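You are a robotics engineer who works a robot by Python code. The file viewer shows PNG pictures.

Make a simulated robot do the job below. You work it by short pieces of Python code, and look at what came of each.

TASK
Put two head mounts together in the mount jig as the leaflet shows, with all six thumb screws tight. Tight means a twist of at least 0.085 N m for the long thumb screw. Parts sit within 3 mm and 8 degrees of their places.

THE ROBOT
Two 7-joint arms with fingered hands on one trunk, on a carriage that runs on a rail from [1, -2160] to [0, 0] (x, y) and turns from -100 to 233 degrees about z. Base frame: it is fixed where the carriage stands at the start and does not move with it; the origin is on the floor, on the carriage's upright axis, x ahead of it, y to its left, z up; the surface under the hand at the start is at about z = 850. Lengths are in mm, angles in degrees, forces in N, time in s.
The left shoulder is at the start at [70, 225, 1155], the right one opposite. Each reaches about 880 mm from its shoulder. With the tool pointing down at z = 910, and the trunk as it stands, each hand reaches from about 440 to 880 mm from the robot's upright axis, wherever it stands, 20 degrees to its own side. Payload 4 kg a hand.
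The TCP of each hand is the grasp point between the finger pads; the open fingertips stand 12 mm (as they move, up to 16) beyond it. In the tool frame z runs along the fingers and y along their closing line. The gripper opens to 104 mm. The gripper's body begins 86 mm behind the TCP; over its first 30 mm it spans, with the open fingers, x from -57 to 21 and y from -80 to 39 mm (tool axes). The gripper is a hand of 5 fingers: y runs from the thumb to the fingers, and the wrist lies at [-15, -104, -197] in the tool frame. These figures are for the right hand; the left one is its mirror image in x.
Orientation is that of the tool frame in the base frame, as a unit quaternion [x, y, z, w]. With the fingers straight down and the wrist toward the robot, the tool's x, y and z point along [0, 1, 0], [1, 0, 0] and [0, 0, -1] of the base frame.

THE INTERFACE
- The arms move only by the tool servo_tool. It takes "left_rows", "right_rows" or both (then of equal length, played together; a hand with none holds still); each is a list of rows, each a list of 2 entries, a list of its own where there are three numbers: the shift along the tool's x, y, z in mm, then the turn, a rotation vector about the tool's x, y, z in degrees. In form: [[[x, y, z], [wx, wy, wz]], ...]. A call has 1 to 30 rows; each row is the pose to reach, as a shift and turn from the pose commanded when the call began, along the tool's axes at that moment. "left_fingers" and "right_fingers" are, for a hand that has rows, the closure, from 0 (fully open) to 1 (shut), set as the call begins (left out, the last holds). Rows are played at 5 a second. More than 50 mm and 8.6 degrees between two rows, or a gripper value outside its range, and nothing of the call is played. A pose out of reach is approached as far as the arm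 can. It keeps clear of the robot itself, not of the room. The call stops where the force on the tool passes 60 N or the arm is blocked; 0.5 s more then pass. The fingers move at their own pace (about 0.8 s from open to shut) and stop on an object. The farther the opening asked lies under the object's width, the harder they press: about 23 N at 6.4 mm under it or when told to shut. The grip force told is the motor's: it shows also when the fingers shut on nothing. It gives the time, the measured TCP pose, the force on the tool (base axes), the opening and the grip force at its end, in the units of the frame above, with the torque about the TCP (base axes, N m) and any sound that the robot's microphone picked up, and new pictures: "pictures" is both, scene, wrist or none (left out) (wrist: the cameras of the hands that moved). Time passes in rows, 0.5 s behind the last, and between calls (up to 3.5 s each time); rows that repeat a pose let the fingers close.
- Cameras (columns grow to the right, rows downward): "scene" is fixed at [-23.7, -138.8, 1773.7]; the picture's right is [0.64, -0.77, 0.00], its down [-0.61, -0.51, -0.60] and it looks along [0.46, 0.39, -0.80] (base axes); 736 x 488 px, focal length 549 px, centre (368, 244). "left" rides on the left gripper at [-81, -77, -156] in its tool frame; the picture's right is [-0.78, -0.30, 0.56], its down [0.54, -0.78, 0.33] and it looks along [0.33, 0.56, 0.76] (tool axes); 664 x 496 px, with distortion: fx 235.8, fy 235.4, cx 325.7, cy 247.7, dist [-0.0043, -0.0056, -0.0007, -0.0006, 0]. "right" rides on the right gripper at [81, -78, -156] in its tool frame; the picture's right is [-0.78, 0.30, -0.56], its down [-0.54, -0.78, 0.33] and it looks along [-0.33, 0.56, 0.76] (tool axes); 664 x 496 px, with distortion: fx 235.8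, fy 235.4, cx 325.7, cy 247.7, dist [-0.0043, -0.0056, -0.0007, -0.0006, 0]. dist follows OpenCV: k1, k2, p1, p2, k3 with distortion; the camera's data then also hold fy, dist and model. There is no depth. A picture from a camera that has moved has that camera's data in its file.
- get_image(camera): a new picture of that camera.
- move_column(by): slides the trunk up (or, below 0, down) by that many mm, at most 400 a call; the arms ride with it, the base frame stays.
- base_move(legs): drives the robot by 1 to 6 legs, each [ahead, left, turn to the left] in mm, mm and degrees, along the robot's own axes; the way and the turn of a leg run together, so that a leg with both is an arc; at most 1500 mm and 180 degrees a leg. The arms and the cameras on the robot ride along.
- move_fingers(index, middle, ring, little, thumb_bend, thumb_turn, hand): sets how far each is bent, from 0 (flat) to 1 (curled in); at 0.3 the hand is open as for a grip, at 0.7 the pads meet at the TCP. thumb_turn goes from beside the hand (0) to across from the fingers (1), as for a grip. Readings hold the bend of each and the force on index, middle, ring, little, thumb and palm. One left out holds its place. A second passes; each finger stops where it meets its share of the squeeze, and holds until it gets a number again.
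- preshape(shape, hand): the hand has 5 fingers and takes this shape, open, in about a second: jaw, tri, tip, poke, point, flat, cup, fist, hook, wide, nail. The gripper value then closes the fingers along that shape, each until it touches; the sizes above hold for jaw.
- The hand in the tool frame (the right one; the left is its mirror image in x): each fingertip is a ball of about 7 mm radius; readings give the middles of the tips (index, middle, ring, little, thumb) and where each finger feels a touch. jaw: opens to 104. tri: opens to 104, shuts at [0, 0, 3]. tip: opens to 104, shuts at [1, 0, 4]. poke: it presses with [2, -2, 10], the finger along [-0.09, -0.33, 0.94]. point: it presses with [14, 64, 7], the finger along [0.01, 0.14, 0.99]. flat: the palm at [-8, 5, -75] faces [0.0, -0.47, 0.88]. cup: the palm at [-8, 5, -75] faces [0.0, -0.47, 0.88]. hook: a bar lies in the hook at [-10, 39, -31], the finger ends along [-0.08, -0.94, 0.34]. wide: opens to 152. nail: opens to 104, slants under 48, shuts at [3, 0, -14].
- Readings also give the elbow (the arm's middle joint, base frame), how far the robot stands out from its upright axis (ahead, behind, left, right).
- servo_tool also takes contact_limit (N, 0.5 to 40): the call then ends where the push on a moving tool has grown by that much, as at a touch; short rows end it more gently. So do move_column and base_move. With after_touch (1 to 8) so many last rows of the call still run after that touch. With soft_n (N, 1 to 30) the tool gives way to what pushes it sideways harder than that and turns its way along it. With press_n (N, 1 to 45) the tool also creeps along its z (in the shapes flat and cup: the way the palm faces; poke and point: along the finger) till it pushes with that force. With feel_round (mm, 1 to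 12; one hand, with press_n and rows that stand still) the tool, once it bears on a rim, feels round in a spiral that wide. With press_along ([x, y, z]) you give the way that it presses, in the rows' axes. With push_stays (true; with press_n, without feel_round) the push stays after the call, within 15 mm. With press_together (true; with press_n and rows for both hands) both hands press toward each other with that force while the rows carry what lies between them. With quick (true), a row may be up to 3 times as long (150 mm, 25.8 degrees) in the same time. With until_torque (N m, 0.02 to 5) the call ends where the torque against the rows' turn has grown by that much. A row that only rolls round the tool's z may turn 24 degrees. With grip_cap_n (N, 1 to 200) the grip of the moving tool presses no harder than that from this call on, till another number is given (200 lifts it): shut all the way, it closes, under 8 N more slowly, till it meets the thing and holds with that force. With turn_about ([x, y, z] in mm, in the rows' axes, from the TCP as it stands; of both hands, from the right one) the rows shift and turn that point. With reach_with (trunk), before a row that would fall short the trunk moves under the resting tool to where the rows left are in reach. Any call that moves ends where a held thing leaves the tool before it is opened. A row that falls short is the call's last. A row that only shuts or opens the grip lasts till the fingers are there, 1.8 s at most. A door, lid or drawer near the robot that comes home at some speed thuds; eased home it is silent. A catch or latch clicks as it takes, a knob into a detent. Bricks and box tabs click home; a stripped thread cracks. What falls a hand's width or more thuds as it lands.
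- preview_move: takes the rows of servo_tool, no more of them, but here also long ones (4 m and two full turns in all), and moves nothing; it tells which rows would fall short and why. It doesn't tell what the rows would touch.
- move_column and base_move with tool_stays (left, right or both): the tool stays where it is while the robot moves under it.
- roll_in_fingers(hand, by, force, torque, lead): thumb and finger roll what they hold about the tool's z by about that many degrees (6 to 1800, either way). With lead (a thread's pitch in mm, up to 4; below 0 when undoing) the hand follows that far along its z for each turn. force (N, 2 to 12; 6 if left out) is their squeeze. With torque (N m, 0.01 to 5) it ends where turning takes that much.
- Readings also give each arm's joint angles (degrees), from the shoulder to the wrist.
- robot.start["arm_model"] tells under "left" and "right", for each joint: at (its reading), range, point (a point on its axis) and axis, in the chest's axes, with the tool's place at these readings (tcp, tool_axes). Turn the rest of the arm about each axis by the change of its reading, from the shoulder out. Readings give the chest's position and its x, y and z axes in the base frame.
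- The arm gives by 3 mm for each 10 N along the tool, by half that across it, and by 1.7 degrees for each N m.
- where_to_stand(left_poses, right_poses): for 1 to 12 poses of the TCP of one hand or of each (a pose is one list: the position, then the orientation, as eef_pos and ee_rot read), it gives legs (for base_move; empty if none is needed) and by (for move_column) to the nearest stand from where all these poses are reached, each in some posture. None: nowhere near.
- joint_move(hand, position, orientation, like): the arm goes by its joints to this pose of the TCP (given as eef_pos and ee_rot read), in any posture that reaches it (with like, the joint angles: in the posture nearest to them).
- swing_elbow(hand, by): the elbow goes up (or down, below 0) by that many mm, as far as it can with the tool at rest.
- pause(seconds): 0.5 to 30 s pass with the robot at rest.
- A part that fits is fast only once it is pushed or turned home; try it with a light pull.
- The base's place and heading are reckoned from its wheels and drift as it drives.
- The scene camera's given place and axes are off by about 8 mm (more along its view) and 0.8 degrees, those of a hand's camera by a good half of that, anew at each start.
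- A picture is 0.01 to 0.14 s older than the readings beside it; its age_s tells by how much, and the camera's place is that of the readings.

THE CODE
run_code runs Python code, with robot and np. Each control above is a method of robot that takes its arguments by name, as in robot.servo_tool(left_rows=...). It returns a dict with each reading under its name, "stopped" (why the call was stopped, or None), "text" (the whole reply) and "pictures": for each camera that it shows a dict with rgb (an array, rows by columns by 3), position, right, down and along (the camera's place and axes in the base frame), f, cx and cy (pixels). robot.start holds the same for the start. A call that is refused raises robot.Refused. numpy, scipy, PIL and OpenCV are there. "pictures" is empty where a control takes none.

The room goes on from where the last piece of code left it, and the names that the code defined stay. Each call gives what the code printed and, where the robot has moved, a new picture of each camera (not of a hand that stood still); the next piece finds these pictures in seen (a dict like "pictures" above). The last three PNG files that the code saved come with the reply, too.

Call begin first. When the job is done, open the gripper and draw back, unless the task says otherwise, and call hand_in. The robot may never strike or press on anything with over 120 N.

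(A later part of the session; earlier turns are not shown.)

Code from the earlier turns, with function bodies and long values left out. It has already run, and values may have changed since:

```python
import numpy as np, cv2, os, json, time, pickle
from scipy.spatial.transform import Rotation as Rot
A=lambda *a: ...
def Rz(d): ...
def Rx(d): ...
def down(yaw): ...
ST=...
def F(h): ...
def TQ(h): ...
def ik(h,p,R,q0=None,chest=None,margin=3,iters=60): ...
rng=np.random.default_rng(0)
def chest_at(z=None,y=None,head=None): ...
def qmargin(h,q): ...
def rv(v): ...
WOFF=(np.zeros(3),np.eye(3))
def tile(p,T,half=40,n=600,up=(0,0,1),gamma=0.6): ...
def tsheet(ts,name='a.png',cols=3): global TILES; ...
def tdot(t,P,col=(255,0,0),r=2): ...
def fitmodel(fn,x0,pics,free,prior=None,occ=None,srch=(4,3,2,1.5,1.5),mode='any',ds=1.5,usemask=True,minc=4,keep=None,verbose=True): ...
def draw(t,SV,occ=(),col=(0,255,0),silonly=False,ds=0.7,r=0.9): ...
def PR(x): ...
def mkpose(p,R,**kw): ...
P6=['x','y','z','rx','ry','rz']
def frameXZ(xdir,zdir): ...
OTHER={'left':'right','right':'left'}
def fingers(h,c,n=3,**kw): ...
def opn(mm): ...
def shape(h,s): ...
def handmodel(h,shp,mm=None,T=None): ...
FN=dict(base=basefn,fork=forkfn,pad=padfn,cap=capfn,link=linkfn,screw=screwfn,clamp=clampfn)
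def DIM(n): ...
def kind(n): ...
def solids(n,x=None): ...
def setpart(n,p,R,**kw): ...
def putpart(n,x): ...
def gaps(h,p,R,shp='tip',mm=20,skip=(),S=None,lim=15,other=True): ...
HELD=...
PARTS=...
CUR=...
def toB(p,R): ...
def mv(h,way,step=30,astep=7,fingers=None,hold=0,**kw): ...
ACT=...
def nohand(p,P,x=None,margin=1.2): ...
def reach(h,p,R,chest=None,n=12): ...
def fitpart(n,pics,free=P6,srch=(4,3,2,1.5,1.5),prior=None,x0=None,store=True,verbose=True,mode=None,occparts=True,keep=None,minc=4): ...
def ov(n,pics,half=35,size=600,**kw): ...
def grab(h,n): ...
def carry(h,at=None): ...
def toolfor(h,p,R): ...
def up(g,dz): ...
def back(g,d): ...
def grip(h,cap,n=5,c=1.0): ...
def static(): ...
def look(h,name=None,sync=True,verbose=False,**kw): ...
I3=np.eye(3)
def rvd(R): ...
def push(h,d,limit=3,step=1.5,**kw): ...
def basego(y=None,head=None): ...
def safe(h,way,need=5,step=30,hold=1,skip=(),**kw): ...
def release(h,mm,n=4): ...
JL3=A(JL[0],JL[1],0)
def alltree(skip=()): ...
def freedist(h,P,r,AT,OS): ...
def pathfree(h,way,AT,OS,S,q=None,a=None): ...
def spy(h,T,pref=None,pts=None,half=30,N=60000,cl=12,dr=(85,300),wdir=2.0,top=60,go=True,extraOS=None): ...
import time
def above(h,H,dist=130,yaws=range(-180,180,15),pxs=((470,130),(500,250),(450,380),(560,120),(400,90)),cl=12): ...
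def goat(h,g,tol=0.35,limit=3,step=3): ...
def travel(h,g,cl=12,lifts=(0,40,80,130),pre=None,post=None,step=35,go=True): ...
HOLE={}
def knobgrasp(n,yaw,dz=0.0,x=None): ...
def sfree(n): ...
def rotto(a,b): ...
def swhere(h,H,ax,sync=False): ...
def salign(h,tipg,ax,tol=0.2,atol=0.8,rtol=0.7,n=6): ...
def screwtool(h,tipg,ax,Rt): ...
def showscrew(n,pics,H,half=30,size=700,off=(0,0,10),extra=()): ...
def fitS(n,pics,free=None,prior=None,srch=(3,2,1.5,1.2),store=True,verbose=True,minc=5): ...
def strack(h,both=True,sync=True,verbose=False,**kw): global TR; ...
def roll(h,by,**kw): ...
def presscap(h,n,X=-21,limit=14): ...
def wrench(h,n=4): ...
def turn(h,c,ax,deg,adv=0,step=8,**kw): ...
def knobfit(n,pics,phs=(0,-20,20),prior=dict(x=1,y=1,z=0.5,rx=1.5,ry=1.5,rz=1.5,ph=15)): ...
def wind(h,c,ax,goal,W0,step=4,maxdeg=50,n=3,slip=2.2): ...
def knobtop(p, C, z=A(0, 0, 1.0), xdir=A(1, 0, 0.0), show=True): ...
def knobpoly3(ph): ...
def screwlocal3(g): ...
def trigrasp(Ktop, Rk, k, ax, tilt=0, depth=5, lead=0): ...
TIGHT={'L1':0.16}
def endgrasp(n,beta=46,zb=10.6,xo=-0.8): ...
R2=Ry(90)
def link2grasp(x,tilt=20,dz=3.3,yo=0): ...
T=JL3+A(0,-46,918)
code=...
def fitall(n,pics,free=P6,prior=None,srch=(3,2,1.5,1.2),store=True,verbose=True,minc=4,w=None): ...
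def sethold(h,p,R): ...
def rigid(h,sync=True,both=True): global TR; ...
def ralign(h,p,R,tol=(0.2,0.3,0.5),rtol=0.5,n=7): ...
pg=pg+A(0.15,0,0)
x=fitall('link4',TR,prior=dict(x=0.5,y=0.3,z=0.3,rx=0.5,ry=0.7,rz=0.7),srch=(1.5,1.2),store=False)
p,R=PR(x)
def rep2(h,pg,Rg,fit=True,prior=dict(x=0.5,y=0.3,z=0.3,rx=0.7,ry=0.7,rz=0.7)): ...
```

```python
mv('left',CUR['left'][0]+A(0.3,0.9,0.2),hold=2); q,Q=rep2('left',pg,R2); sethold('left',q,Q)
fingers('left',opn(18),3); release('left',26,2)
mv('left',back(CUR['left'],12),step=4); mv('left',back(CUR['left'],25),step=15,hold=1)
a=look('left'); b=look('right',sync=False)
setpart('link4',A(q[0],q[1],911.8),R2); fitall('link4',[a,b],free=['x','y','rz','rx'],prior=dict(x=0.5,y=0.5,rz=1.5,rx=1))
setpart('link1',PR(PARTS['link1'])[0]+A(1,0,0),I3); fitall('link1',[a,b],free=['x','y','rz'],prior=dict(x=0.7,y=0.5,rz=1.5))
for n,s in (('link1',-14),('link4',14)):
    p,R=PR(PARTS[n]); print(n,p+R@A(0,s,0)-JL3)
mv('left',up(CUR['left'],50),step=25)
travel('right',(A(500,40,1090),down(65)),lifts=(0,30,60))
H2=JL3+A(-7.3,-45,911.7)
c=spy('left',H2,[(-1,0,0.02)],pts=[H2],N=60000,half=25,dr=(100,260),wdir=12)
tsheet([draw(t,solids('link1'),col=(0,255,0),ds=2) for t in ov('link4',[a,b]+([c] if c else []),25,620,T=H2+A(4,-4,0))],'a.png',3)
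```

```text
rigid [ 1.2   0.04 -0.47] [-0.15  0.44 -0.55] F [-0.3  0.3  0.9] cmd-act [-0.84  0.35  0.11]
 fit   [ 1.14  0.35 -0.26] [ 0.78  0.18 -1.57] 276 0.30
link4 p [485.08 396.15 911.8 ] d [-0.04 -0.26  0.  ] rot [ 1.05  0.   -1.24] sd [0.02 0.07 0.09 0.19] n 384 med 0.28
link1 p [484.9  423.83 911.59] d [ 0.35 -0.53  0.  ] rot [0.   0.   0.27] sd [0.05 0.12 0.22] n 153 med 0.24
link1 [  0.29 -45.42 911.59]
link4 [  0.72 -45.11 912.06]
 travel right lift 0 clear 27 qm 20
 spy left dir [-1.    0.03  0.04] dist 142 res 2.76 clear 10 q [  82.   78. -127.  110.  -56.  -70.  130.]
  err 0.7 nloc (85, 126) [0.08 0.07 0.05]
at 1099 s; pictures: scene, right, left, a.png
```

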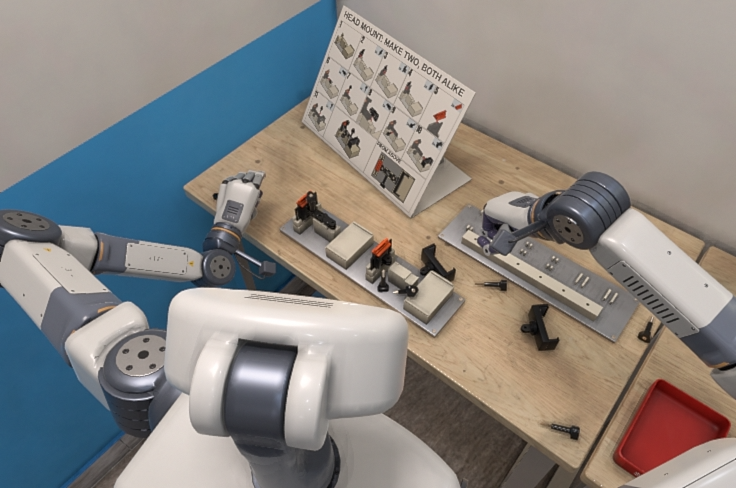

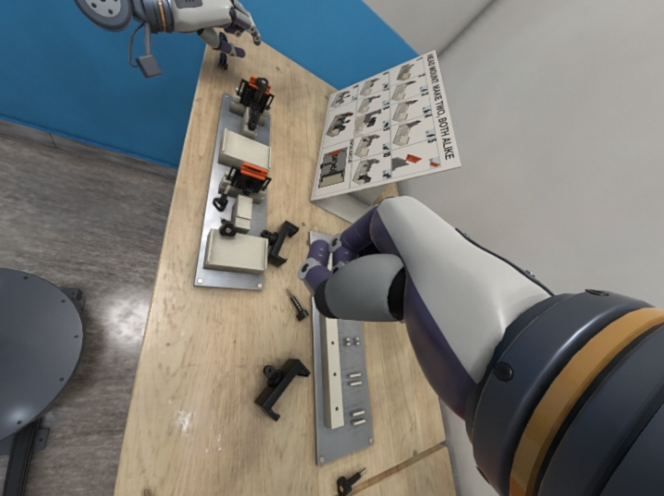

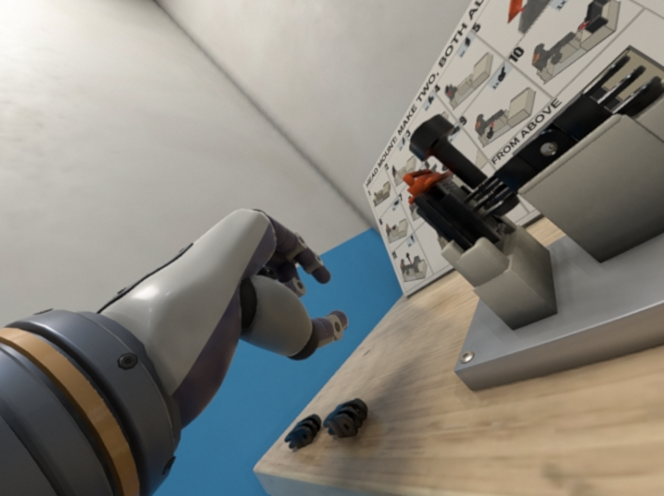

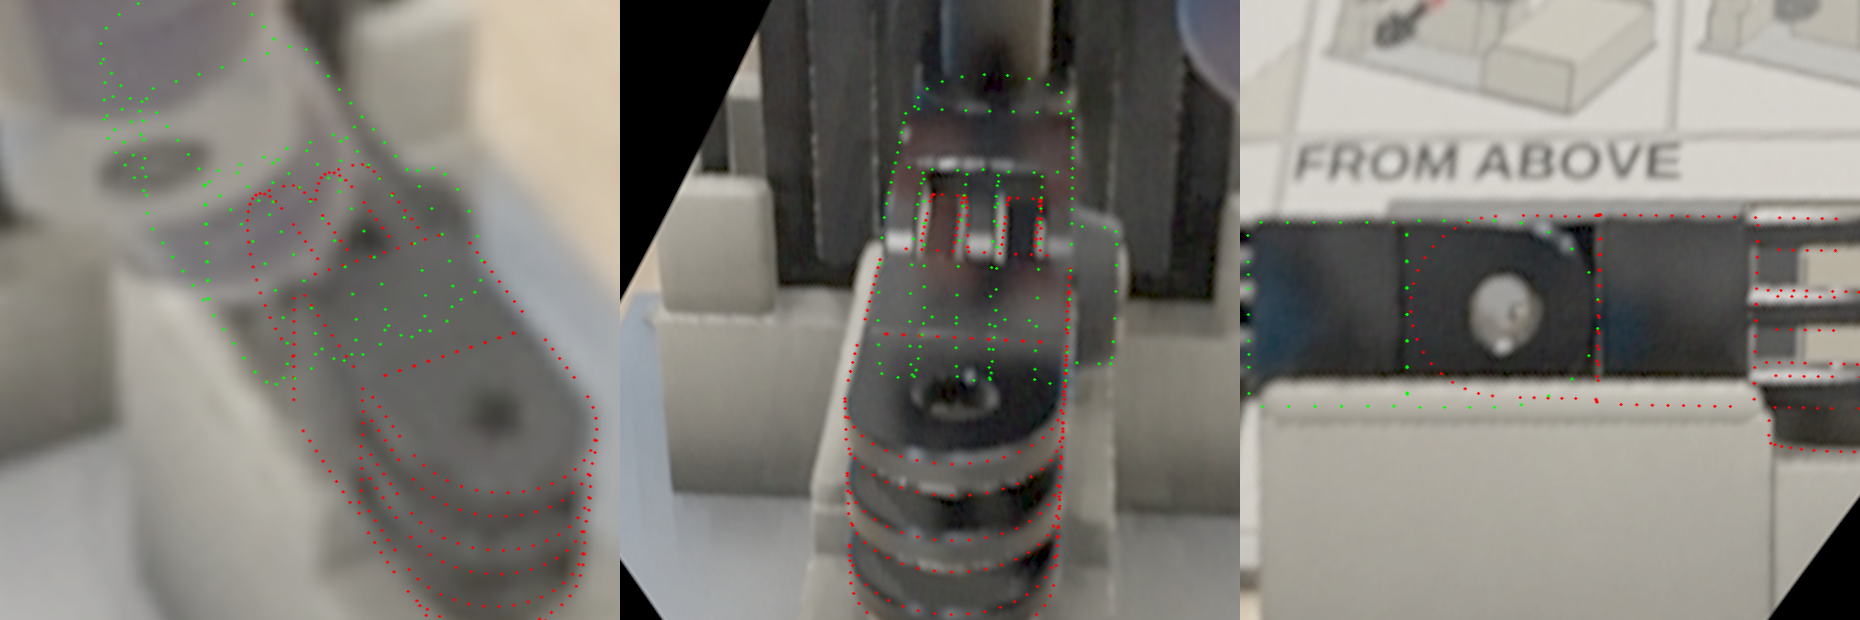

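```python
Hf=JL3+A(-7.2,-45.2,911.55)
t=tile(c,Hf,8,600,gamma=0.6); th=np.linspace(0,6.28,30); tdot(t,Hf+np.c_[0*th,2.7*np.cos(th),2.7*np.sin(th)],(0,255,0),1)
tsheet([t,tile(c,Hf+A(0,10,12),60,600,gamma=0.6)],'a.png',2)
print(PR(PARTS['screw1']))
def axial(H,roll,dx=48):
    Rt=Rx(roll)@np.array([[0,-1,0],[0,0,-1],[1,0,0.]]).T; return (H-A(dx-3.5,0,0),Rt)
print(np.linalg.det(axial(Hf,0)[1]))
import pickle
def savestate():
    pickle.dump(dict(PARTS=PARTS,HOLE=HOLE,TIGHT=TIGHT,WOFF=WOFF),open('/workdir/state2.pkl','wb'))
HOLE['L2']=Hf; savestate()
for h in ('left','right'):
  for (y,head) in ((0,12),(0,30),(0,50),(-150,12),(-150,35),(-300,30)):
    for z in (1155,1300):
        out=[]
        for ro in (-135,-90,-45,0,45,90,135):
            r=reach(h,*axial(Hf,ro,40),chest_at(z,y,head),4); out.append(r[0] if r else '-')
        print(h,y,head,z,out)
```

```text
(array([453.87, 225.04, 905.52]), array([[ 0.25, -0.97,  0.  ],
       [-0.97, -0.25, -0.  ],
       [ 0.  , -0.  , -1.  ]]))
1.0
left 0 12 1155 [45, 37, 24, 13, 11, 14, 34]
left 0 12 1300 [35, 46, 24, 30, 32, 26, 17]
left 0 30 1155 [56, 40, 35, 24, 5, 4, 45]
left 0 30 1300 [47, 66, 41, 41, 43, 48, 6]
left 0 50 1155 [47, 49, 53, 19, 13, 31, 5]
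left 0 50 1300 [19, 37, 36, 15, 11, 19, 19]
left -150 12 1155 [9, 26, 32, 33, 26, 33, 31]
left -150 12 1300 [20, 44, 67, 30, 34, 28, 36]
left -150 35 1155 [46, 54, 65, 23, 32, 26, 39]
left -150 35 1300 ['-', 15, 57, 32, 39, 52, 40]
left -300 30 1155 ['-', '-', 34, 66, 21, 42, 51]
left -300 30 1300 ['-', '-', '-', 45, 49, 42, '-']
right 0 12 1155 ['-', '-', '-', '-', '-', '-', '-']
right 0 12 1300 ['-', '-', '-', '-', '-', '-', '-']
right 0 30 1155 ['-', '-', '-', '-', 4, '-', 4]
right 0 30 1300 ['-', '-', '-', '-', 4, 12, '-']
right 0 50 1155 ['-', '-', 4, 6, 4, 4, 4]
right 0 50 1300 ['-', '-', '-', 18, 4, 28, 20]
right -150 12 1155 ['-', '-', '-', '-', '-', '-', '-']
right -150 12 1300 ['-', '-', '-', '-', '-', '-', '-']
right -150 35 1155 ['-', '-', '-', '-', '-', '-', '-']
right -150 35 1300 ['-', '-', '-', '-', '-', '-', '-']
right -300 30 1155 ['-', '-', '-', '-', '-', '-', '-']
right -300 30 1300 ['-', '-', '-', '-', '-', '-', '-']
at 1099 s; pictures: a.png
```

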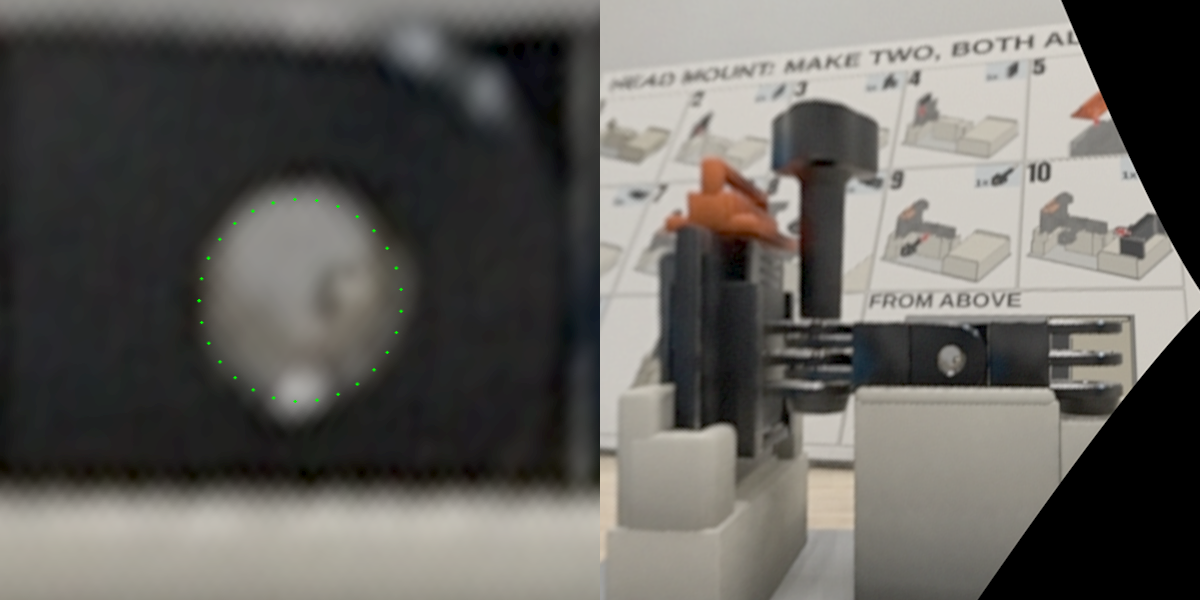

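```python
HOLE['L2']=JL3+A(-7.2,-45.3,911.7)
travel('left',(A(380,470,1060),down(-25)),lifts=(30,60,100))
travel('right',(A(500,-20,1090),down(65)),lifts=(0,30))
basego(head=30)
def shankgrasp(n,az,alpha,s,sg,x=None):
    # alpha: angle between tool z and the screw's tip direction; az: spin round the screw; s: distance from shoulder
    p,R=PR(PARTS[n]) if x is None else x; ax=R[:,2]; e=frameXZ(np.cross(ax,[0,0,1]) if abs(ax[2])<0.9 else (1,0,0),ax); u=e@A(np.cos(np.radians(az)),np.sin(np.radians(az)),0)
    z=-ax*np.cos(np.radians(alpha))+u*np.sin(np.radians(alpha)); y=sg*np.cross(ax,u); Rt=np.array([np.cross(y,z),y,z]).T
    return (p+ax*s-Rt@A(0.3,0,3.5),Rt)
res=[]
for az in range(0,360,15):
    for alpha in (120,135,150):
        for sg in (1,-1):
            for s in (6,10):
                g=shankgrasp('screw1',az,alpha,s,sg); gp_=gaps('right',*g,mm=19,lim=20,other=False); own=gp_.pop('screw1',(20,))[0]; m=min([v[0] for v in gp_.values()]+[20])
                if m>3 and own>2: res.append((m,own,az,alpha,sg,s,g))
res.sort(key=lambda v:-v[0])
for v in res[:40]:
    r=reach('right',*v[-1],n=4)
    if r: print(v[:-1],v[-1][1][:,2],v[-1][1][:,1],r[0])
```

```text
travel left lift 30 clear 68 qm 18
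 travel right lift 0 clear 176 qm 28
base [2.3, -0.7, 29.9] None
left nloc (110, 0) off [-1.49  0.05 -0.39] [ 0.06 -0.1   0.08]
right nloc (87, 458) off [0.23 0.34 0.23] [-0.11 -0.13 -0.01]
WOFF [-0.05 -0.39 -0.  ] yaw 0.10 [2.3, -0.7, 29.9]
at 1106 s; pictures: scene, right, left
```

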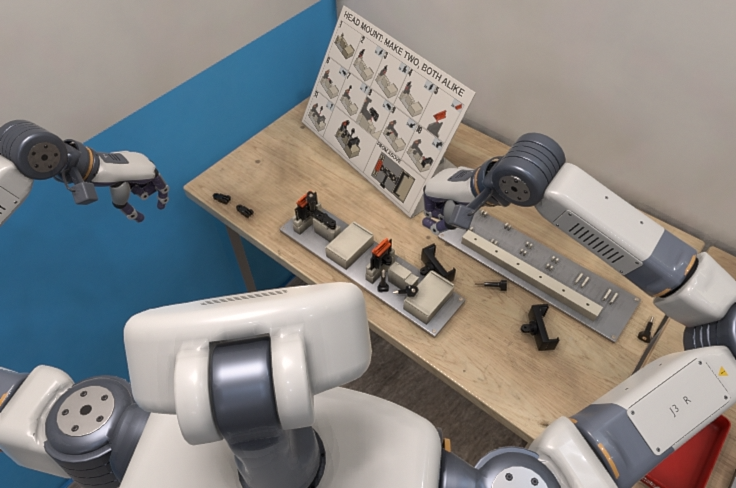

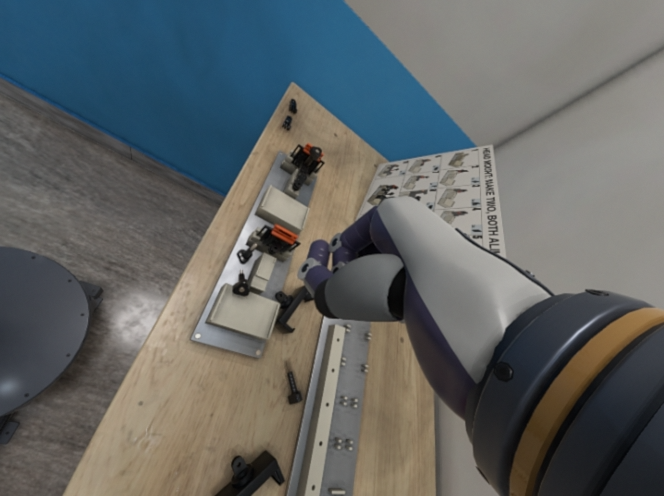

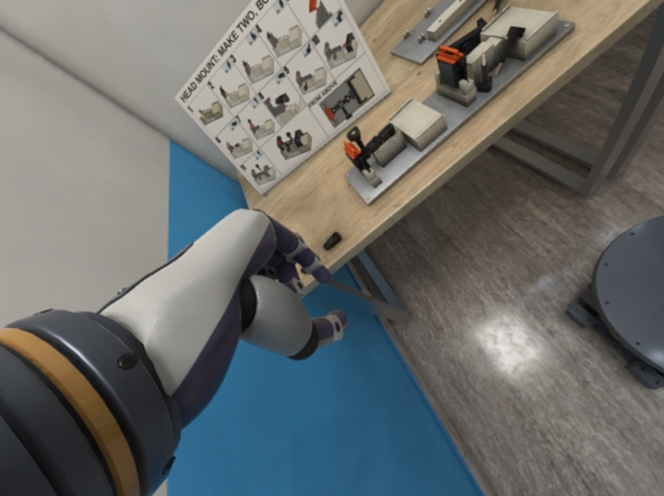

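```python
print(len(res),[v[:-1] for v in res[:10]])
res=[]
for az in range(0,360,15):
    for alpha in (105,120,135,150,165):
        for sg in (1,-1):
            for s in (4,8):
                g=shankgrasp('screw1',az,alpha,s,sg); gp_=gaps('right',*g,mm=17,lim=20,other=False); own=gp_.pop('screw1',(20,))[0]; m=min([v[0] for v in gp_.values()]+[20])
                res.append((m,own,az,alpha,sg,s,g,{k:v for k,v in gp_.items() if v[0]<m+3}))
res.sort(key=lambda v:-v[0])
for v in res[:30]:
    r=reach('right',*v[6],n=4); print(v[:6],v[6][1][:,2],v[6][1][:,1],v[7],r and r[0])
```

```text
0 []
(3.0, 4.2, 330, 135, -1, 4) [ 0.61  0.35 -0.71] [-0.5   0.87 -0.  ] {'static': (3.0, [0, 15, 4])} 18
(2.9, 4.2, 330, 105, -1, 4) [ 0.84  0.48 -0.26] [-0.5   0.87 -0.  ] {'static': (2.9, [0, 15, 4])} 5
(2.9, 4.2, 330, 105, -1, 8) [ 0.84  0.48 -0.26] [-0.5   0.87 -0.  ] {'static': (2.9, [0, 15, 4])} 17
(2.9, 4.2, 330, 120, -1, 4) [ 0.75  0.43 -0.5 ] [-0.5   0.87 -0.  ] {'static': (2.9, [0, 15, 4])} None
(2.9, 4.2, 330, 120, -1, 8) [ 0.75  0.43 -0.5 ] [-0.5   0.87 -0.  ] {'static': (2.9, [0, 15, 4])} 15
(2.9, 4.2, 330, 150, -1, 4) [ 0.43  0.25 -0.87] [-0.5   0.87 -0.  ] {'static': (2.9, [0, 17, 1])} 18
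(2.8, 4.2, 330, 135, -1, 8) [ 0.61  0.35 -0.71] [-0.5   0.87 -0.  ] {'static': (2.8, [0, 17, 1])} 18
(2.4, 3.6, 330, 150, -1, 8) [ 0.43  0.25 -0.87] [-0.5   0.87 -0.  ] {'static': (2.4, [0, 17, 1])} 25
(1.8, 4.1, 330, 120, 1, 4) [ 0.75  0.43 -0.5 ] [ 0.5  -0.87  0.  ] {'static': (1.8, [0, -16, 3])} 10
(1.8, 4.1, 330, 135, 1, 4) [ 0.61  0.35 -0.71] [ 0.5  -0.87  0.  ] {'static': (1.8, [0, -16, 3])} 5
(1.7, 4.1, 330, 105, 1, 4) [ 0.84  0.48 -0.26] [ 0.5  -0.87  0.  ] {'static': (1.7, [0, -16, 3])} 13
(1.7, 4.1, 330, 105, 1, 8) [ 0.84  0.48 -0.26] [ 0.5  -0.87  0.  ] {'static': (1.7, [0, -16, 3])} 15
(1.7, 4.1, 330, 120, 1, 8) [ 0.75  0.43 -0.5 ] [ 0.5  -0.87  0.  ] {'static': (1.7, [0, -16, 3])} 6
(1.7, 4.1, 330, 135, 1, 8) [ 0.61  0.35 -0.71] [ 0.5  -0.87  0.  ] {'static': (1.7, [0, -16, 3])} 5
(1.7, 4.1, 330, 150, 1, 4) [ 0.43  0.25 -0.87] [ 0.5  -0.87  0.  ] {'static': (1.7, [0, -16, 3])} None
(1.7, 4.1, 330, 165, 1, 4) [ 0.22  0.13 -0.97] [ 0.5  -0.87  0.  ] {'static': (1.7, [0, -16, 3])} 4
(1.6, 4.1, 330, 150, 1, 8) [ 0.43  0.25 -0.87] [ 0.5  -0.87  0.  ] {'static': (1.6, [0, -16, 3])} 6
(1.3, 4.1, 330, 165, 1, 8) [ 0.22  0.13 -0.97] [ 0.5  -0.87  0.  ] {'static': (1.3, [0, -18, 0])} 5
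(0.3, 4.2, 330, 165, -1, 4) [ 0.22  0.13 -0.97] [-0.5   0.87 -0.  ] {'static': (2.5, [0, 17, 1]), 'cap2': (0.3, [-38, 18, -45])} 35
(0.1, 4.2, 315, 120, 1, 4) [ 0.61  0.61 -0.5 ] [ 0.71 -0.71  0.  ] {'static': (0.1, [0, 27, -8]), 'screw2': (0.5, [-9, 31, -32])} 19
(0.1, 4.2, 315, 120, -1, 4) [ 0.61  0.61 -0.5 ] [-0.71  0.71 -0.  ] {'static': (0.1, [0, -16, 3])} 19
(0.1, 4.2, 315, 120, -1, 8) [ 0.61  0.61 -0.5 ] [-0.71  0.71 -0.  ] {'static': (0.1, [0, -16, 3]), 'screw2': (1.3, [0, -29, -31])} None
(0.0, 4.2, 315, 135, -1, 4) [ 0.5   0.5  -0.71] [-0.71  0.71 -0.  ] {'static': (0.0, [0, -16, 3])} 4
(-0.0, 4.2, 315, 135, -1, 8) [ 0.5   0.5  -0.71] [-0.71  0.71 -0.  ] {'static': (-0.0, [0, -16, 3])} 23
(-0.2, 4.2, 315, 150, -1, 4) [ 0.35  0.35 -0.87] [-0.71  0.71 -0.  ] {'static': (-0.2, [0, -18, 0])} 30
(-0.2, 4.1, 345, 135, -1, 4) [ 0.68  0.18 -0.71] [-0.26  0.97 -0.  ] {'static': (-0.2, [0, 17, 1])} None
(-0.3, 4.1, 345, 105, -1, 4) [ 0.93  0.25 -0.26] [-0.26  0.97 -0.  ] {'static': (-0.3, [0, 20, -1])} 17
(-0.3, 4.1, 345, 120, -1, 4) [ 0.84  0.22 -0.5 ] [-0.26  0.97 -0.  ] {'static': (-0.3, [0, 17, 1])} 15
(-0.3, 4.1, 345, 150, -1, 4) [ 0.48  0.13 -0.87] [-0.26  0.97 -0.  ] {'static': (-0.3, [0, 17, 1])} 22
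(-0.4, 4.2, 315, 135, 1, 4) [ 0.5   0.5  -0.71] [ 0.71 -0.71  0.  ] {'static': (-0.4, [0, 25, -6])} 6
at 1106 s; pictures: none, as the robot has not moved
```

```python
g=shankgrasp('screw1',329,135,4.5,-1)
travel('right',back(up(g,25),50),lifts=(0,30,60))
shape('right','tip'); fingers('right',opn(18)); print(ST['right_fingertips'],ST['right_opening'],ST['right_joint angles'])
a=look('right')
safe('right',back(g,28),need=3,step=15); b=look('right')
fitpart('screw1',[a,b],free=['x','y','ph'],srch=(3,2,1.5),prior=dict(ph=10))
tsheet(ov('screw1',[a,b],45,800),'a.png',2)
```

```text
travel right lift 0 clear 69 qm 9
[[-0.1, 15.8, 4.3], [-9.6, -3.8, -47.7], [-25.2, -6.7, -54.6], [-35.6, -7.8, -62.2], [-0.1, -17.2, 2.5]] 17.0 [79.9, 46.3, -90.0, 135.0, 36.2, -51.2, -2.2]
 path {} ik 0.000 qmargin 10 forearm 135 [ 75.  46. -92. 131.  30. -47.  -3.]
screw1 p [453.7  224.91 905.52] d [-0.17 -0.13  0.  ] rot [0. 0. 0.] sd [0.08 0.1  0.98] n 239 med 0.21
at 1112 s; pictures: scene, right, a.png
```

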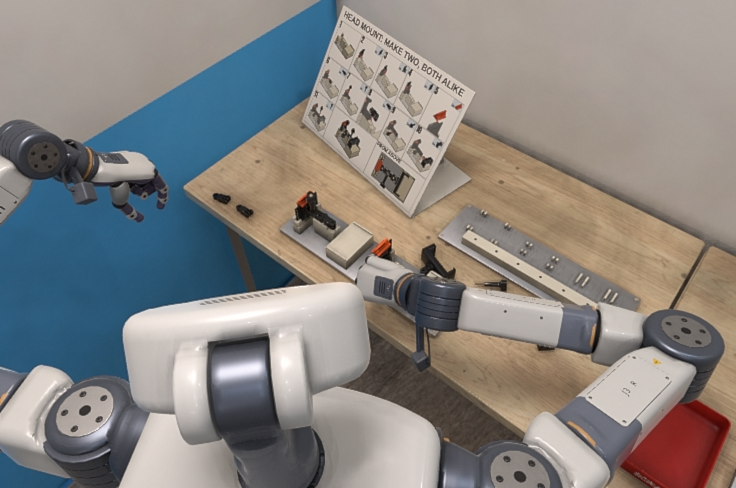

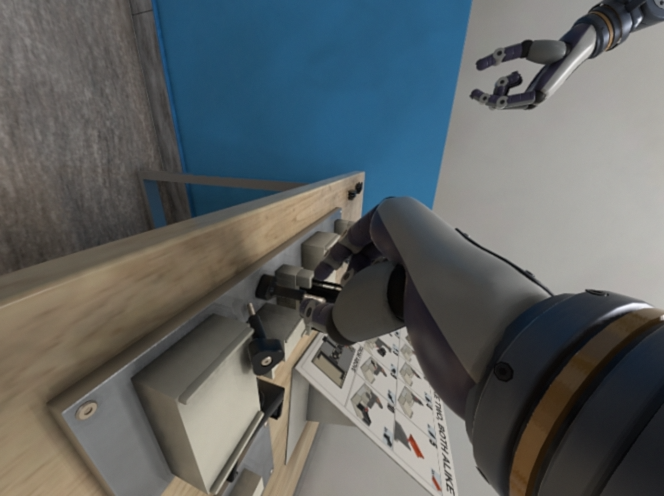

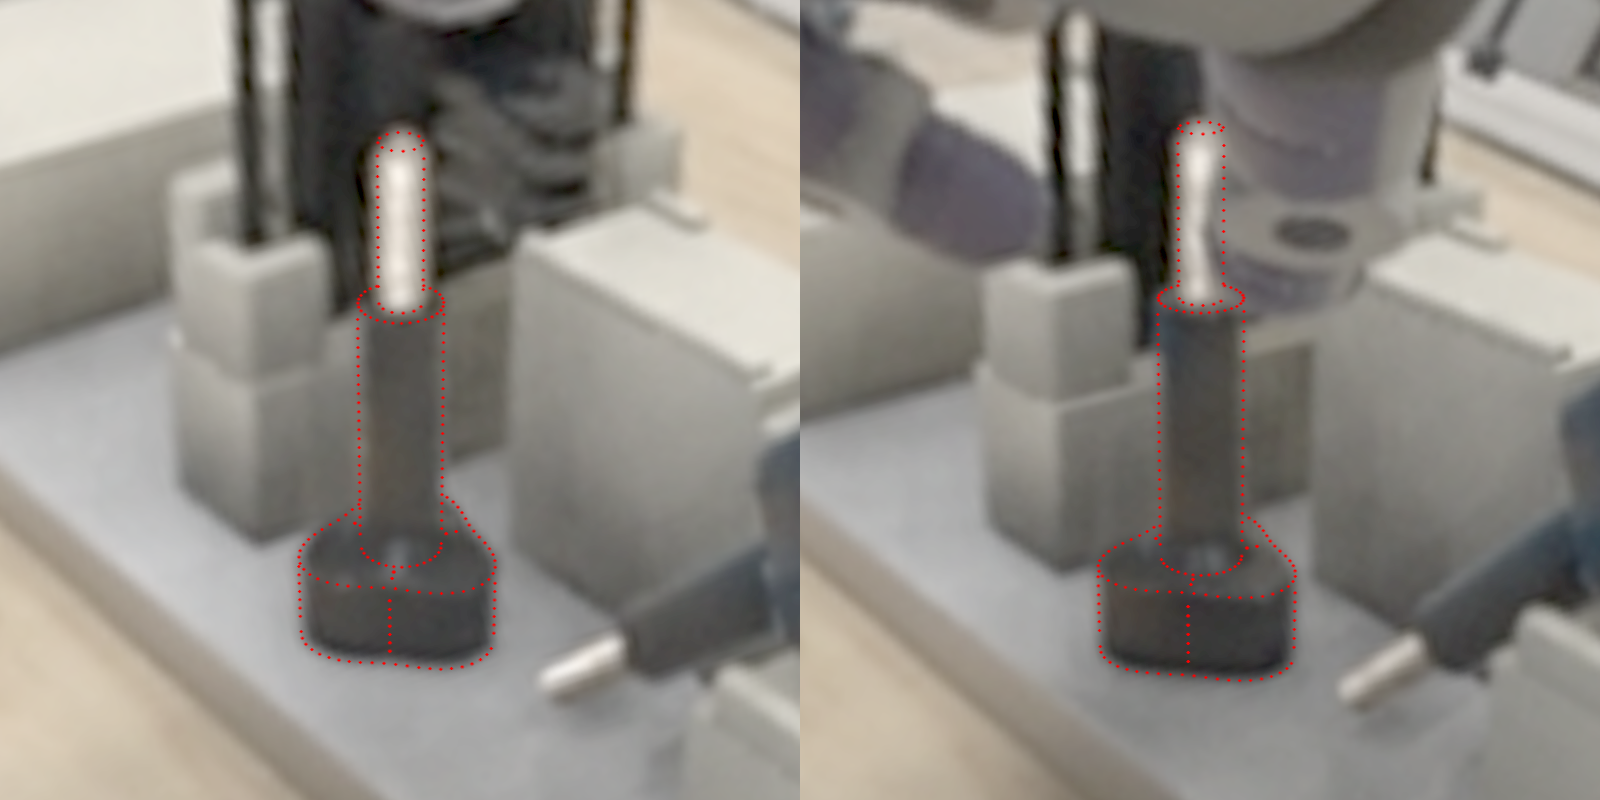

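```python
g=shankgrasp('screw1',329,135,5,-1); print(gaps('right',*g,mm=17))
mv('right',back(g,12),step=8,hold=1); look('right')
goat('right',g,tol=0.4,limit=2.5)
print(ST['right_finger forces'])
grip('right',8,n=8); print(ST['right_touch'])
e=look('right'); grab('right','screw1')
mv('right',CUR['right'][0]+A(-3,-2,15),step=5,contact_limit=3.,hold=1)
safe('right',[CUR['right'][0]+A(-12,-8,40),CUR['right'][0]+A(-25,-20,90)],need=3,step=15)
a=look('right'); carry('right'); 
x=fitS('screw1',[a],prior=dict(x=0.7,y=0.7,z=0.7,rx=3,ry=3,ph=4),store=False); print(ST['right_finger forces'],ST['right_touch'])
tsheet([tile(e,g[0],45,700,gamma=0.5)]+ov('screw1',[a],45,700),'a.png',2)
```

```text
{'static': (3.3, [0, 15, 4]), 'screw1': (3.8, [0, 15, 4]), 'screw2': (11.0, [0, -26, -19]), 'baseB': (10.3, [0, 15, 4])}
  at goal err (tool axes) [0.24 0.2  0.11] rot [ 0.08 -0.12 -0.04] F [-0.3 -0.1  0.8]
[0.0, 0.0, 0.0, 0.0, 0.0, 0.1]
grip right open 6.8 force 7.9 [6.7, 0.0, 0.1, 0.0, 6.7, 0.1] tips [0.9, 9.3, 3.8] [-0.4, -8.8, 2.4] F [-0.4 -0.4  0.4]
[[0.5, 5.7, 4.3], None, None, None, [1.4, -2.9, 2.9]]
 path {} ik 0.000 qmargin 8 forearm 132 [ 86.  47. -87. 136.  46. -53.  -4.]
screw1 p [ 424.96  203.89 1009.39] d [-0.93  1.22 -0.47] rot [-1.06 -1.17  0.  ] ph -1.0 sd [0.35 0.53 0.5  2.52 1.23 0.75] n 92 med 0.23
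[6.5, 0.0, 0.0, 0.0, 6.7, 0.0] [[1.3, 6.2, 4.5], None, None, None, [1.1, -2.4, 2.9]]
at 1121 s; pictures: scene, right, a.png
```

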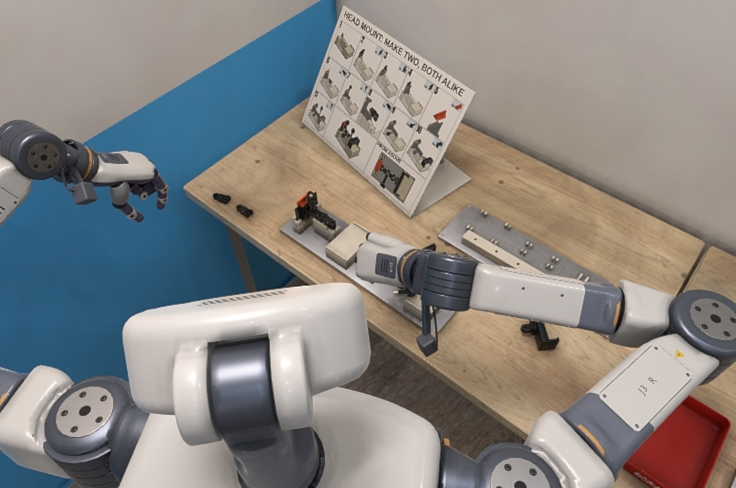

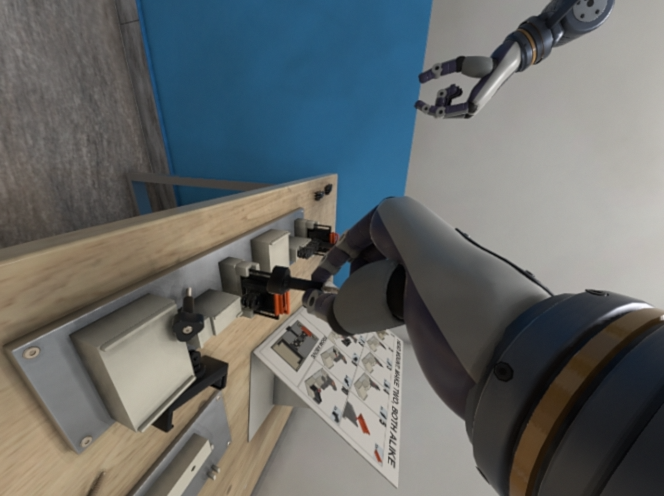

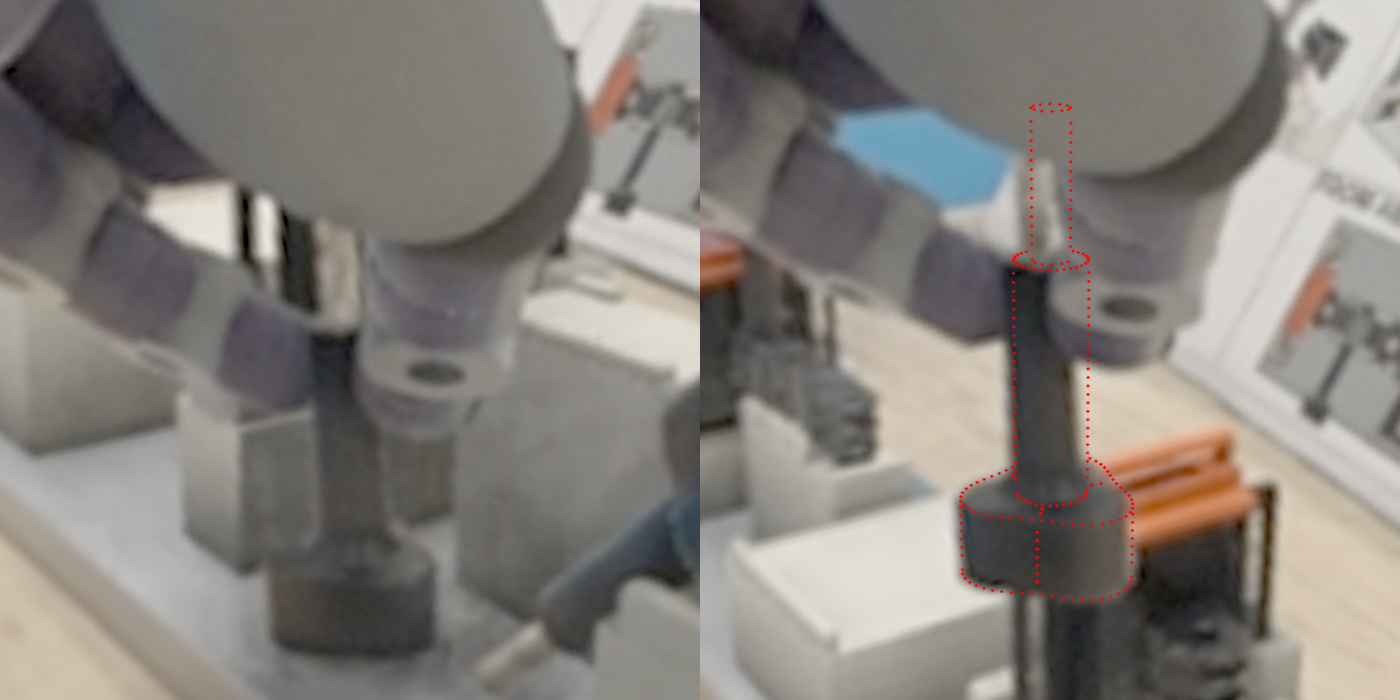

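```python
code=r'''
def knobtri(x,k,depth=5.0):
    p,R=x; y=R@Rz(120*k)[:,0]; z=-R[:,2]; Rt=np.array([np.cross(y,z),y,z]).T
    return (p+R[:,2]*(43-depth)-Rt@A(0,-0.3,3.6),Rt)
def planhand(N=4000,zone=((400,540),(100,380),(1010,1080)),up_min=-0.1,top=25,g='right',t='left'):
    n,q,Q=HELD[g]; C=[]; p0,Ra=CUR[g]; AT=alltree(skip=[n]); Sg=handmodel(g,ST[g+'_shape'],T=ST[g+'_fingertips']); St=handmodel(t,'tri',30)
    rots=Rot.random(N*10,random_state=rng).as_matrix(); far=(np.array([[1e5,0,0]]),np.array([20.]))
    for Rt in rots:
        R=Rt@Q; ang=np.degrees(Rot.from_matrix(Ra.T@Rt).magnitude())
        if R[2,2]<up_min or ang>140: continue
        p=A(*[rng.uniform(*z) for z in zone]); pt=p-Rt@q
        for k in range(3):
            gl=knobtri((p,R),k); al=np.degrees(Rot.from_matrix(CUR[t][1].T@gl[1]).magnitude())
            if al<110: C.append((ang+al,p,R,(pt,Rt),gl,k))
    C.sort(key=lambda v:v[0]); out=[]
    for cost,p,R,gg,gl,k in C[:N]:
        q1,e1,pts1=ik(g,*toB(*gg),margin=12,iters=30)
        if e1>2e-3: continue
        q2,e2,pts2=ik(t,*toB(*gl),margin=12,iters=30)
        if e2>2e-3: continue
        P1=gg[0]+Sg[:,:3]@gg[1].T; P2=gl[0]+St[:,:3]@gl[1].T
        d=(np.linalg.norm(P1[:,None]-P2[None],axis=2)-Sg[:,3][:,None]-St[:,3][None]).min()
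        if d<6 or freedist(g,np.r_[P1,P2],np.r_[Sg[:,3],St[:,3]],AT,far).min()<20: continue
        out.append((cost-1.5*min(qmargin(g,q1).min(),30)-1.5*min(qmargin(t,q2).min(),30),p,R,gg,gl,k,d,q1.round(),q2.round()))
        if len(out)>=top: break
    out.sort(key=lambda v:v[0]); return out
'''
open('/workdir/lib30.py','w').write(code); exec(code)
rigid('right',both=False); fitS('screw1',TR,prior=dict(x=0.7,y=0.7,z=0.5,rx=3,ry=3,ph=4),srch=(4,3,2,1.5)); sethold('right',*PR(PARTS['screw1']))
t0=time.time(); HO=planhand(); print(time.time()-t0,len(HO))
for v in HO[:6]: print('%.0f'%v[0],v[1],'axis',v[2][:,2],'Rz',v[3][1][:,2],'Ry',v[3][1][:,1],'Ly',v[4][1][:,1],'d %.0f'%v[6],v[7],v[8])
```

```text
screw1 p [ 424.94  203.83 1009.59] d [-0.95  1.18 -0.28] rot [-1.49 -0.94  0.  ] ph -1.2 sd [0.34 0.52 0.41 2.51 1.1  0.68] n 92 med 0.22
65.69209504127502 25
108 [ 445.53  360.68 1015.4 ] axis [-0.99  0.12  0.11] Rz [-0.7   0.52 -0.48] Ry [0.19 0.79 0.59] Ly [0.12 0.15 0.98] d 21 [ 60.  24. -63.  78. 140. -42. -37.] [ 55.  59. -93. 119.  93.  60. -29.]
111 [ 466.1   349.09 1054.39] axis [-0.99  0.13  0.06] Rz [-0.67  0.57 -0.47] Ry [0.17 0.74 0.66] Ly [0.07 0.07 0.99] d 21 [ 62.  26. -61.  79. 143. -42. -40.] [ 58.  56. -90. 118.  93.  56. -32.]
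112 [ 511.02  375.46 1042.73] axis [-0.99  0.11  0.07] Rz [-0.68  0.58 -0.45] Ry [0.16 0.71 0.68] Ly [0.08 0.04 1.  ] d 21 [ 65.  18. -59.  60. 148. -53. -50.] [ 51.  51. -77. 108.  87.  48. -27.]
122 [ 501.51  173.56 1061.54] axis [-0.79 -0.61 -0.05] Rz [-0.34 -0.65 -0.68] Ry [-0.5   0.74 -0.45] Ly [ 0.42 -0.6   0.68] d 20 [ 108.   14. -115.   55.  147. -103.  -35.] [ 53.  11. -93. 117. -63. -80.  32.]
123 [ 533.35  128.76 1028.52] axis [-0.8  -0.59 -0.1 ] Rz [-0.4  -0.52 -0.75] Ry [-0.52  0.81 -0.27] Ly [ 0.46 -0.71  0.53] d 20 [  98.   27.  -99.   59.  136. -103.  -39.] [ 57.   4. -99. 107. -59. -79.  28.]
133 [ 479.81  356.59 1051.93] axis [-0.79  0.18  0.58] Rz [-0.74  0.68 -0.  ] Ry [0.57 0.63 0.53] Ly [ 0.58 -0.07  0.81] d 21 [ 46.  20. -47.  77. 152. -37. -35.] [ 48.  57. -50. 124.  18. -20.  55.]
at 1121 s; pictures: none, as the robot has not moved
```

```python
v=HO[2]; gg,gl,kk=v[3],v[4],v[5]
travel('right',gg,lifts=(0,30,60),step=30)
print(ST['right_finger forces'],ST['right_touch'],ST['right_joint angles'])
shape('left','tri'); fingers('left',opn(32))
travel('left',back(gl,45),lifts=(0,30,60))
print(ST['left_joint angles'])
def both(g='right'):
    global TR
    a=look(g); carry(g,ACT[g]); b=look(OTHER[g]); TR=[a,b]; print('nloc',a['nloc'],b['nloc'],a['lsd'],b['lsd']); return TR
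both()
fitS('screw1',TR,prior=dict(x=1.5,y=1.5,z=1.5,ry=4,rz=4,ph=5),srch=(5,3,2,1.5))
tsheet(ov('screw1',TR,45,800),'a.png',2)
```

```text
travel right lift 0 clear 37 qm 14
[6.5, 0.0, 0.0, 0.0, 6.7, 0.1] [[0.5, 6.4, 3.6], None, None, None, [0.5, -3.7, 2.9]] [61.9, 16.6, -53.4, 60.1, 141.0, -54.5, -47.1]
 travel left lift 0 clear 58 qm 16
[16.6, 45.0, -35.5, 114.5, 61.9, 26.0, -15.5]
nloc (40, 282) (80, 85) [0.12 0.16 0.14] [0.16 0.19 0.19]
screw1 p [ 511.29  374.47 1043.66] d [ 0.48 -0.92  1.21] rot [0.   0.17 0.07] ph 5.8 sd [0.1  0.34 0.16 1.12 0.27 0.54] n 180 med 0.20
at 1132 s; pictures: scene, right, left, a.png
```

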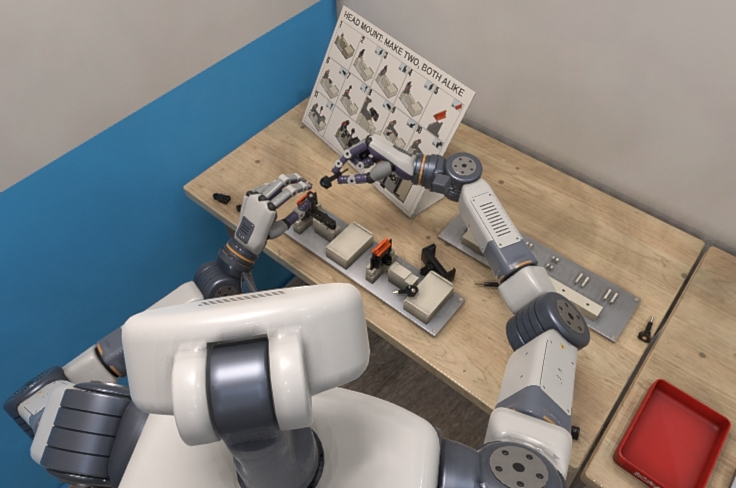

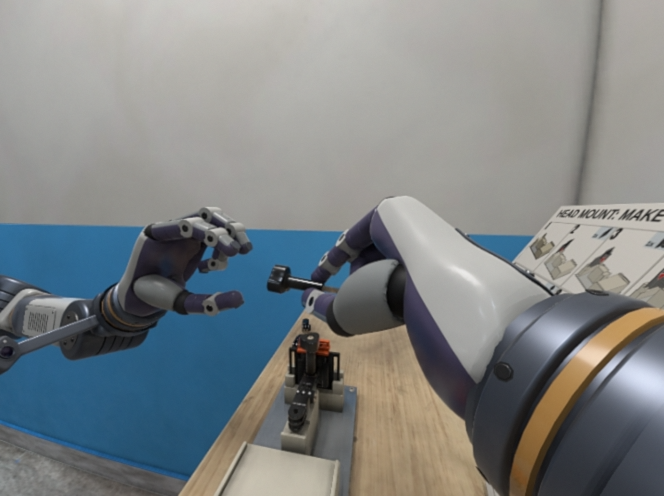

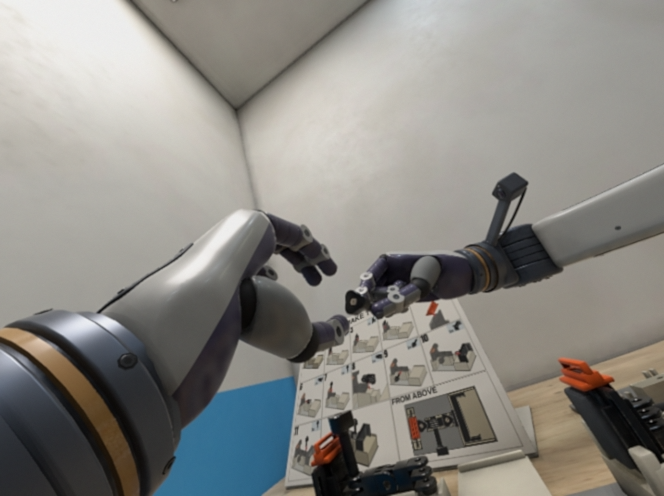

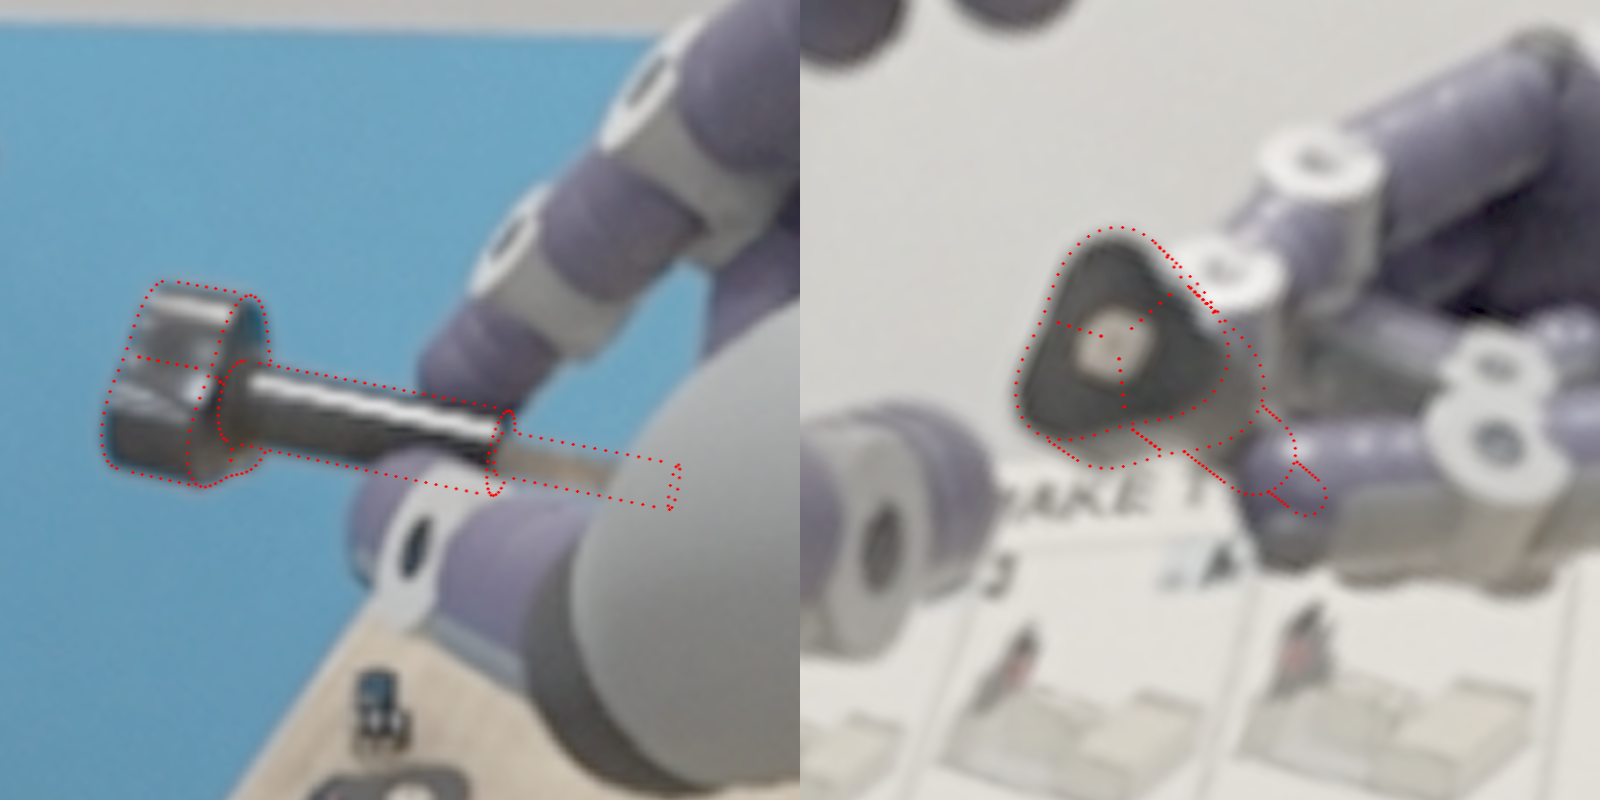

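```python
sethold('right',*PR(PARTS['screw1']))
gl=knobtri(PR(PARTS['screw1']),kk); print(gaps('left',*gl,shp='tri',mm=30))
mv('left',back(gl,15),step=15,hold=1); both(); fitS('screw1',TR,prior=dict(x=0.7,y=0.7,z=0.7,ry=2,rz=2,ph=3)); sethold('right',*PR(PARTS['screw1']))
gl=knobtri(PR(PARTS['screw1']),kk); goat('left',gl,tol=0.5)
grip('left',9,n=10); print(ST['left_fingertips'],ST['left_touch'],ST['right_finger forces'],F('right'))
both()
tsheet(ov('screw1',TR,45,800),'a.png',2)
```

```text
{}
nloc (39, 295) (82, 30) [0.17 0.19 0.15] [0.15 0.2  0.19]
screw1 p [ 511.76  374.36 1043.62] d [0.25 0.16 0.15] rot [ 0.   -0.03  0.76] ph 0.1 sd [0.09 0.4  0.18 1.18 0.32 0.64] n 147 med 0.16
  at goal err (tool axes) [ 0.04 -0.09  0.41] rot [-0.42 -0.1   0.07] F [ 0.1 -0.3 -0.5]
grip left open 15.3 force 7.5 [2.4, 3.1, 0.0, 0.0, 6.0, 0.0] tips [-8.4, 13.1, 4.3] [-0.9, -17.0, 1.9] F [0.  0.1 1. ]
[[-8.4, 13.1, 4.3], [8.9, 13.4, 4.1], [25.3, -4.1, -65.9], [36.6, -4.6, -70.9], [-0.9, -17.0, 1.9]] [[-4.6, 9.8, 4.4], [3.7, 10.6, 3.7], None, None, [-0.4, -10.4, 3.6]] [6.6, 0.1, 0.1, 0.0, 6.8, 0.0] [-0.6  0.8  0.6]
nloc (37, 300) (66, 14) [0.17 0.19 0.15] [0.15 0.24 0.22]
at 1138 s; pictures: scene, left, a.png
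```

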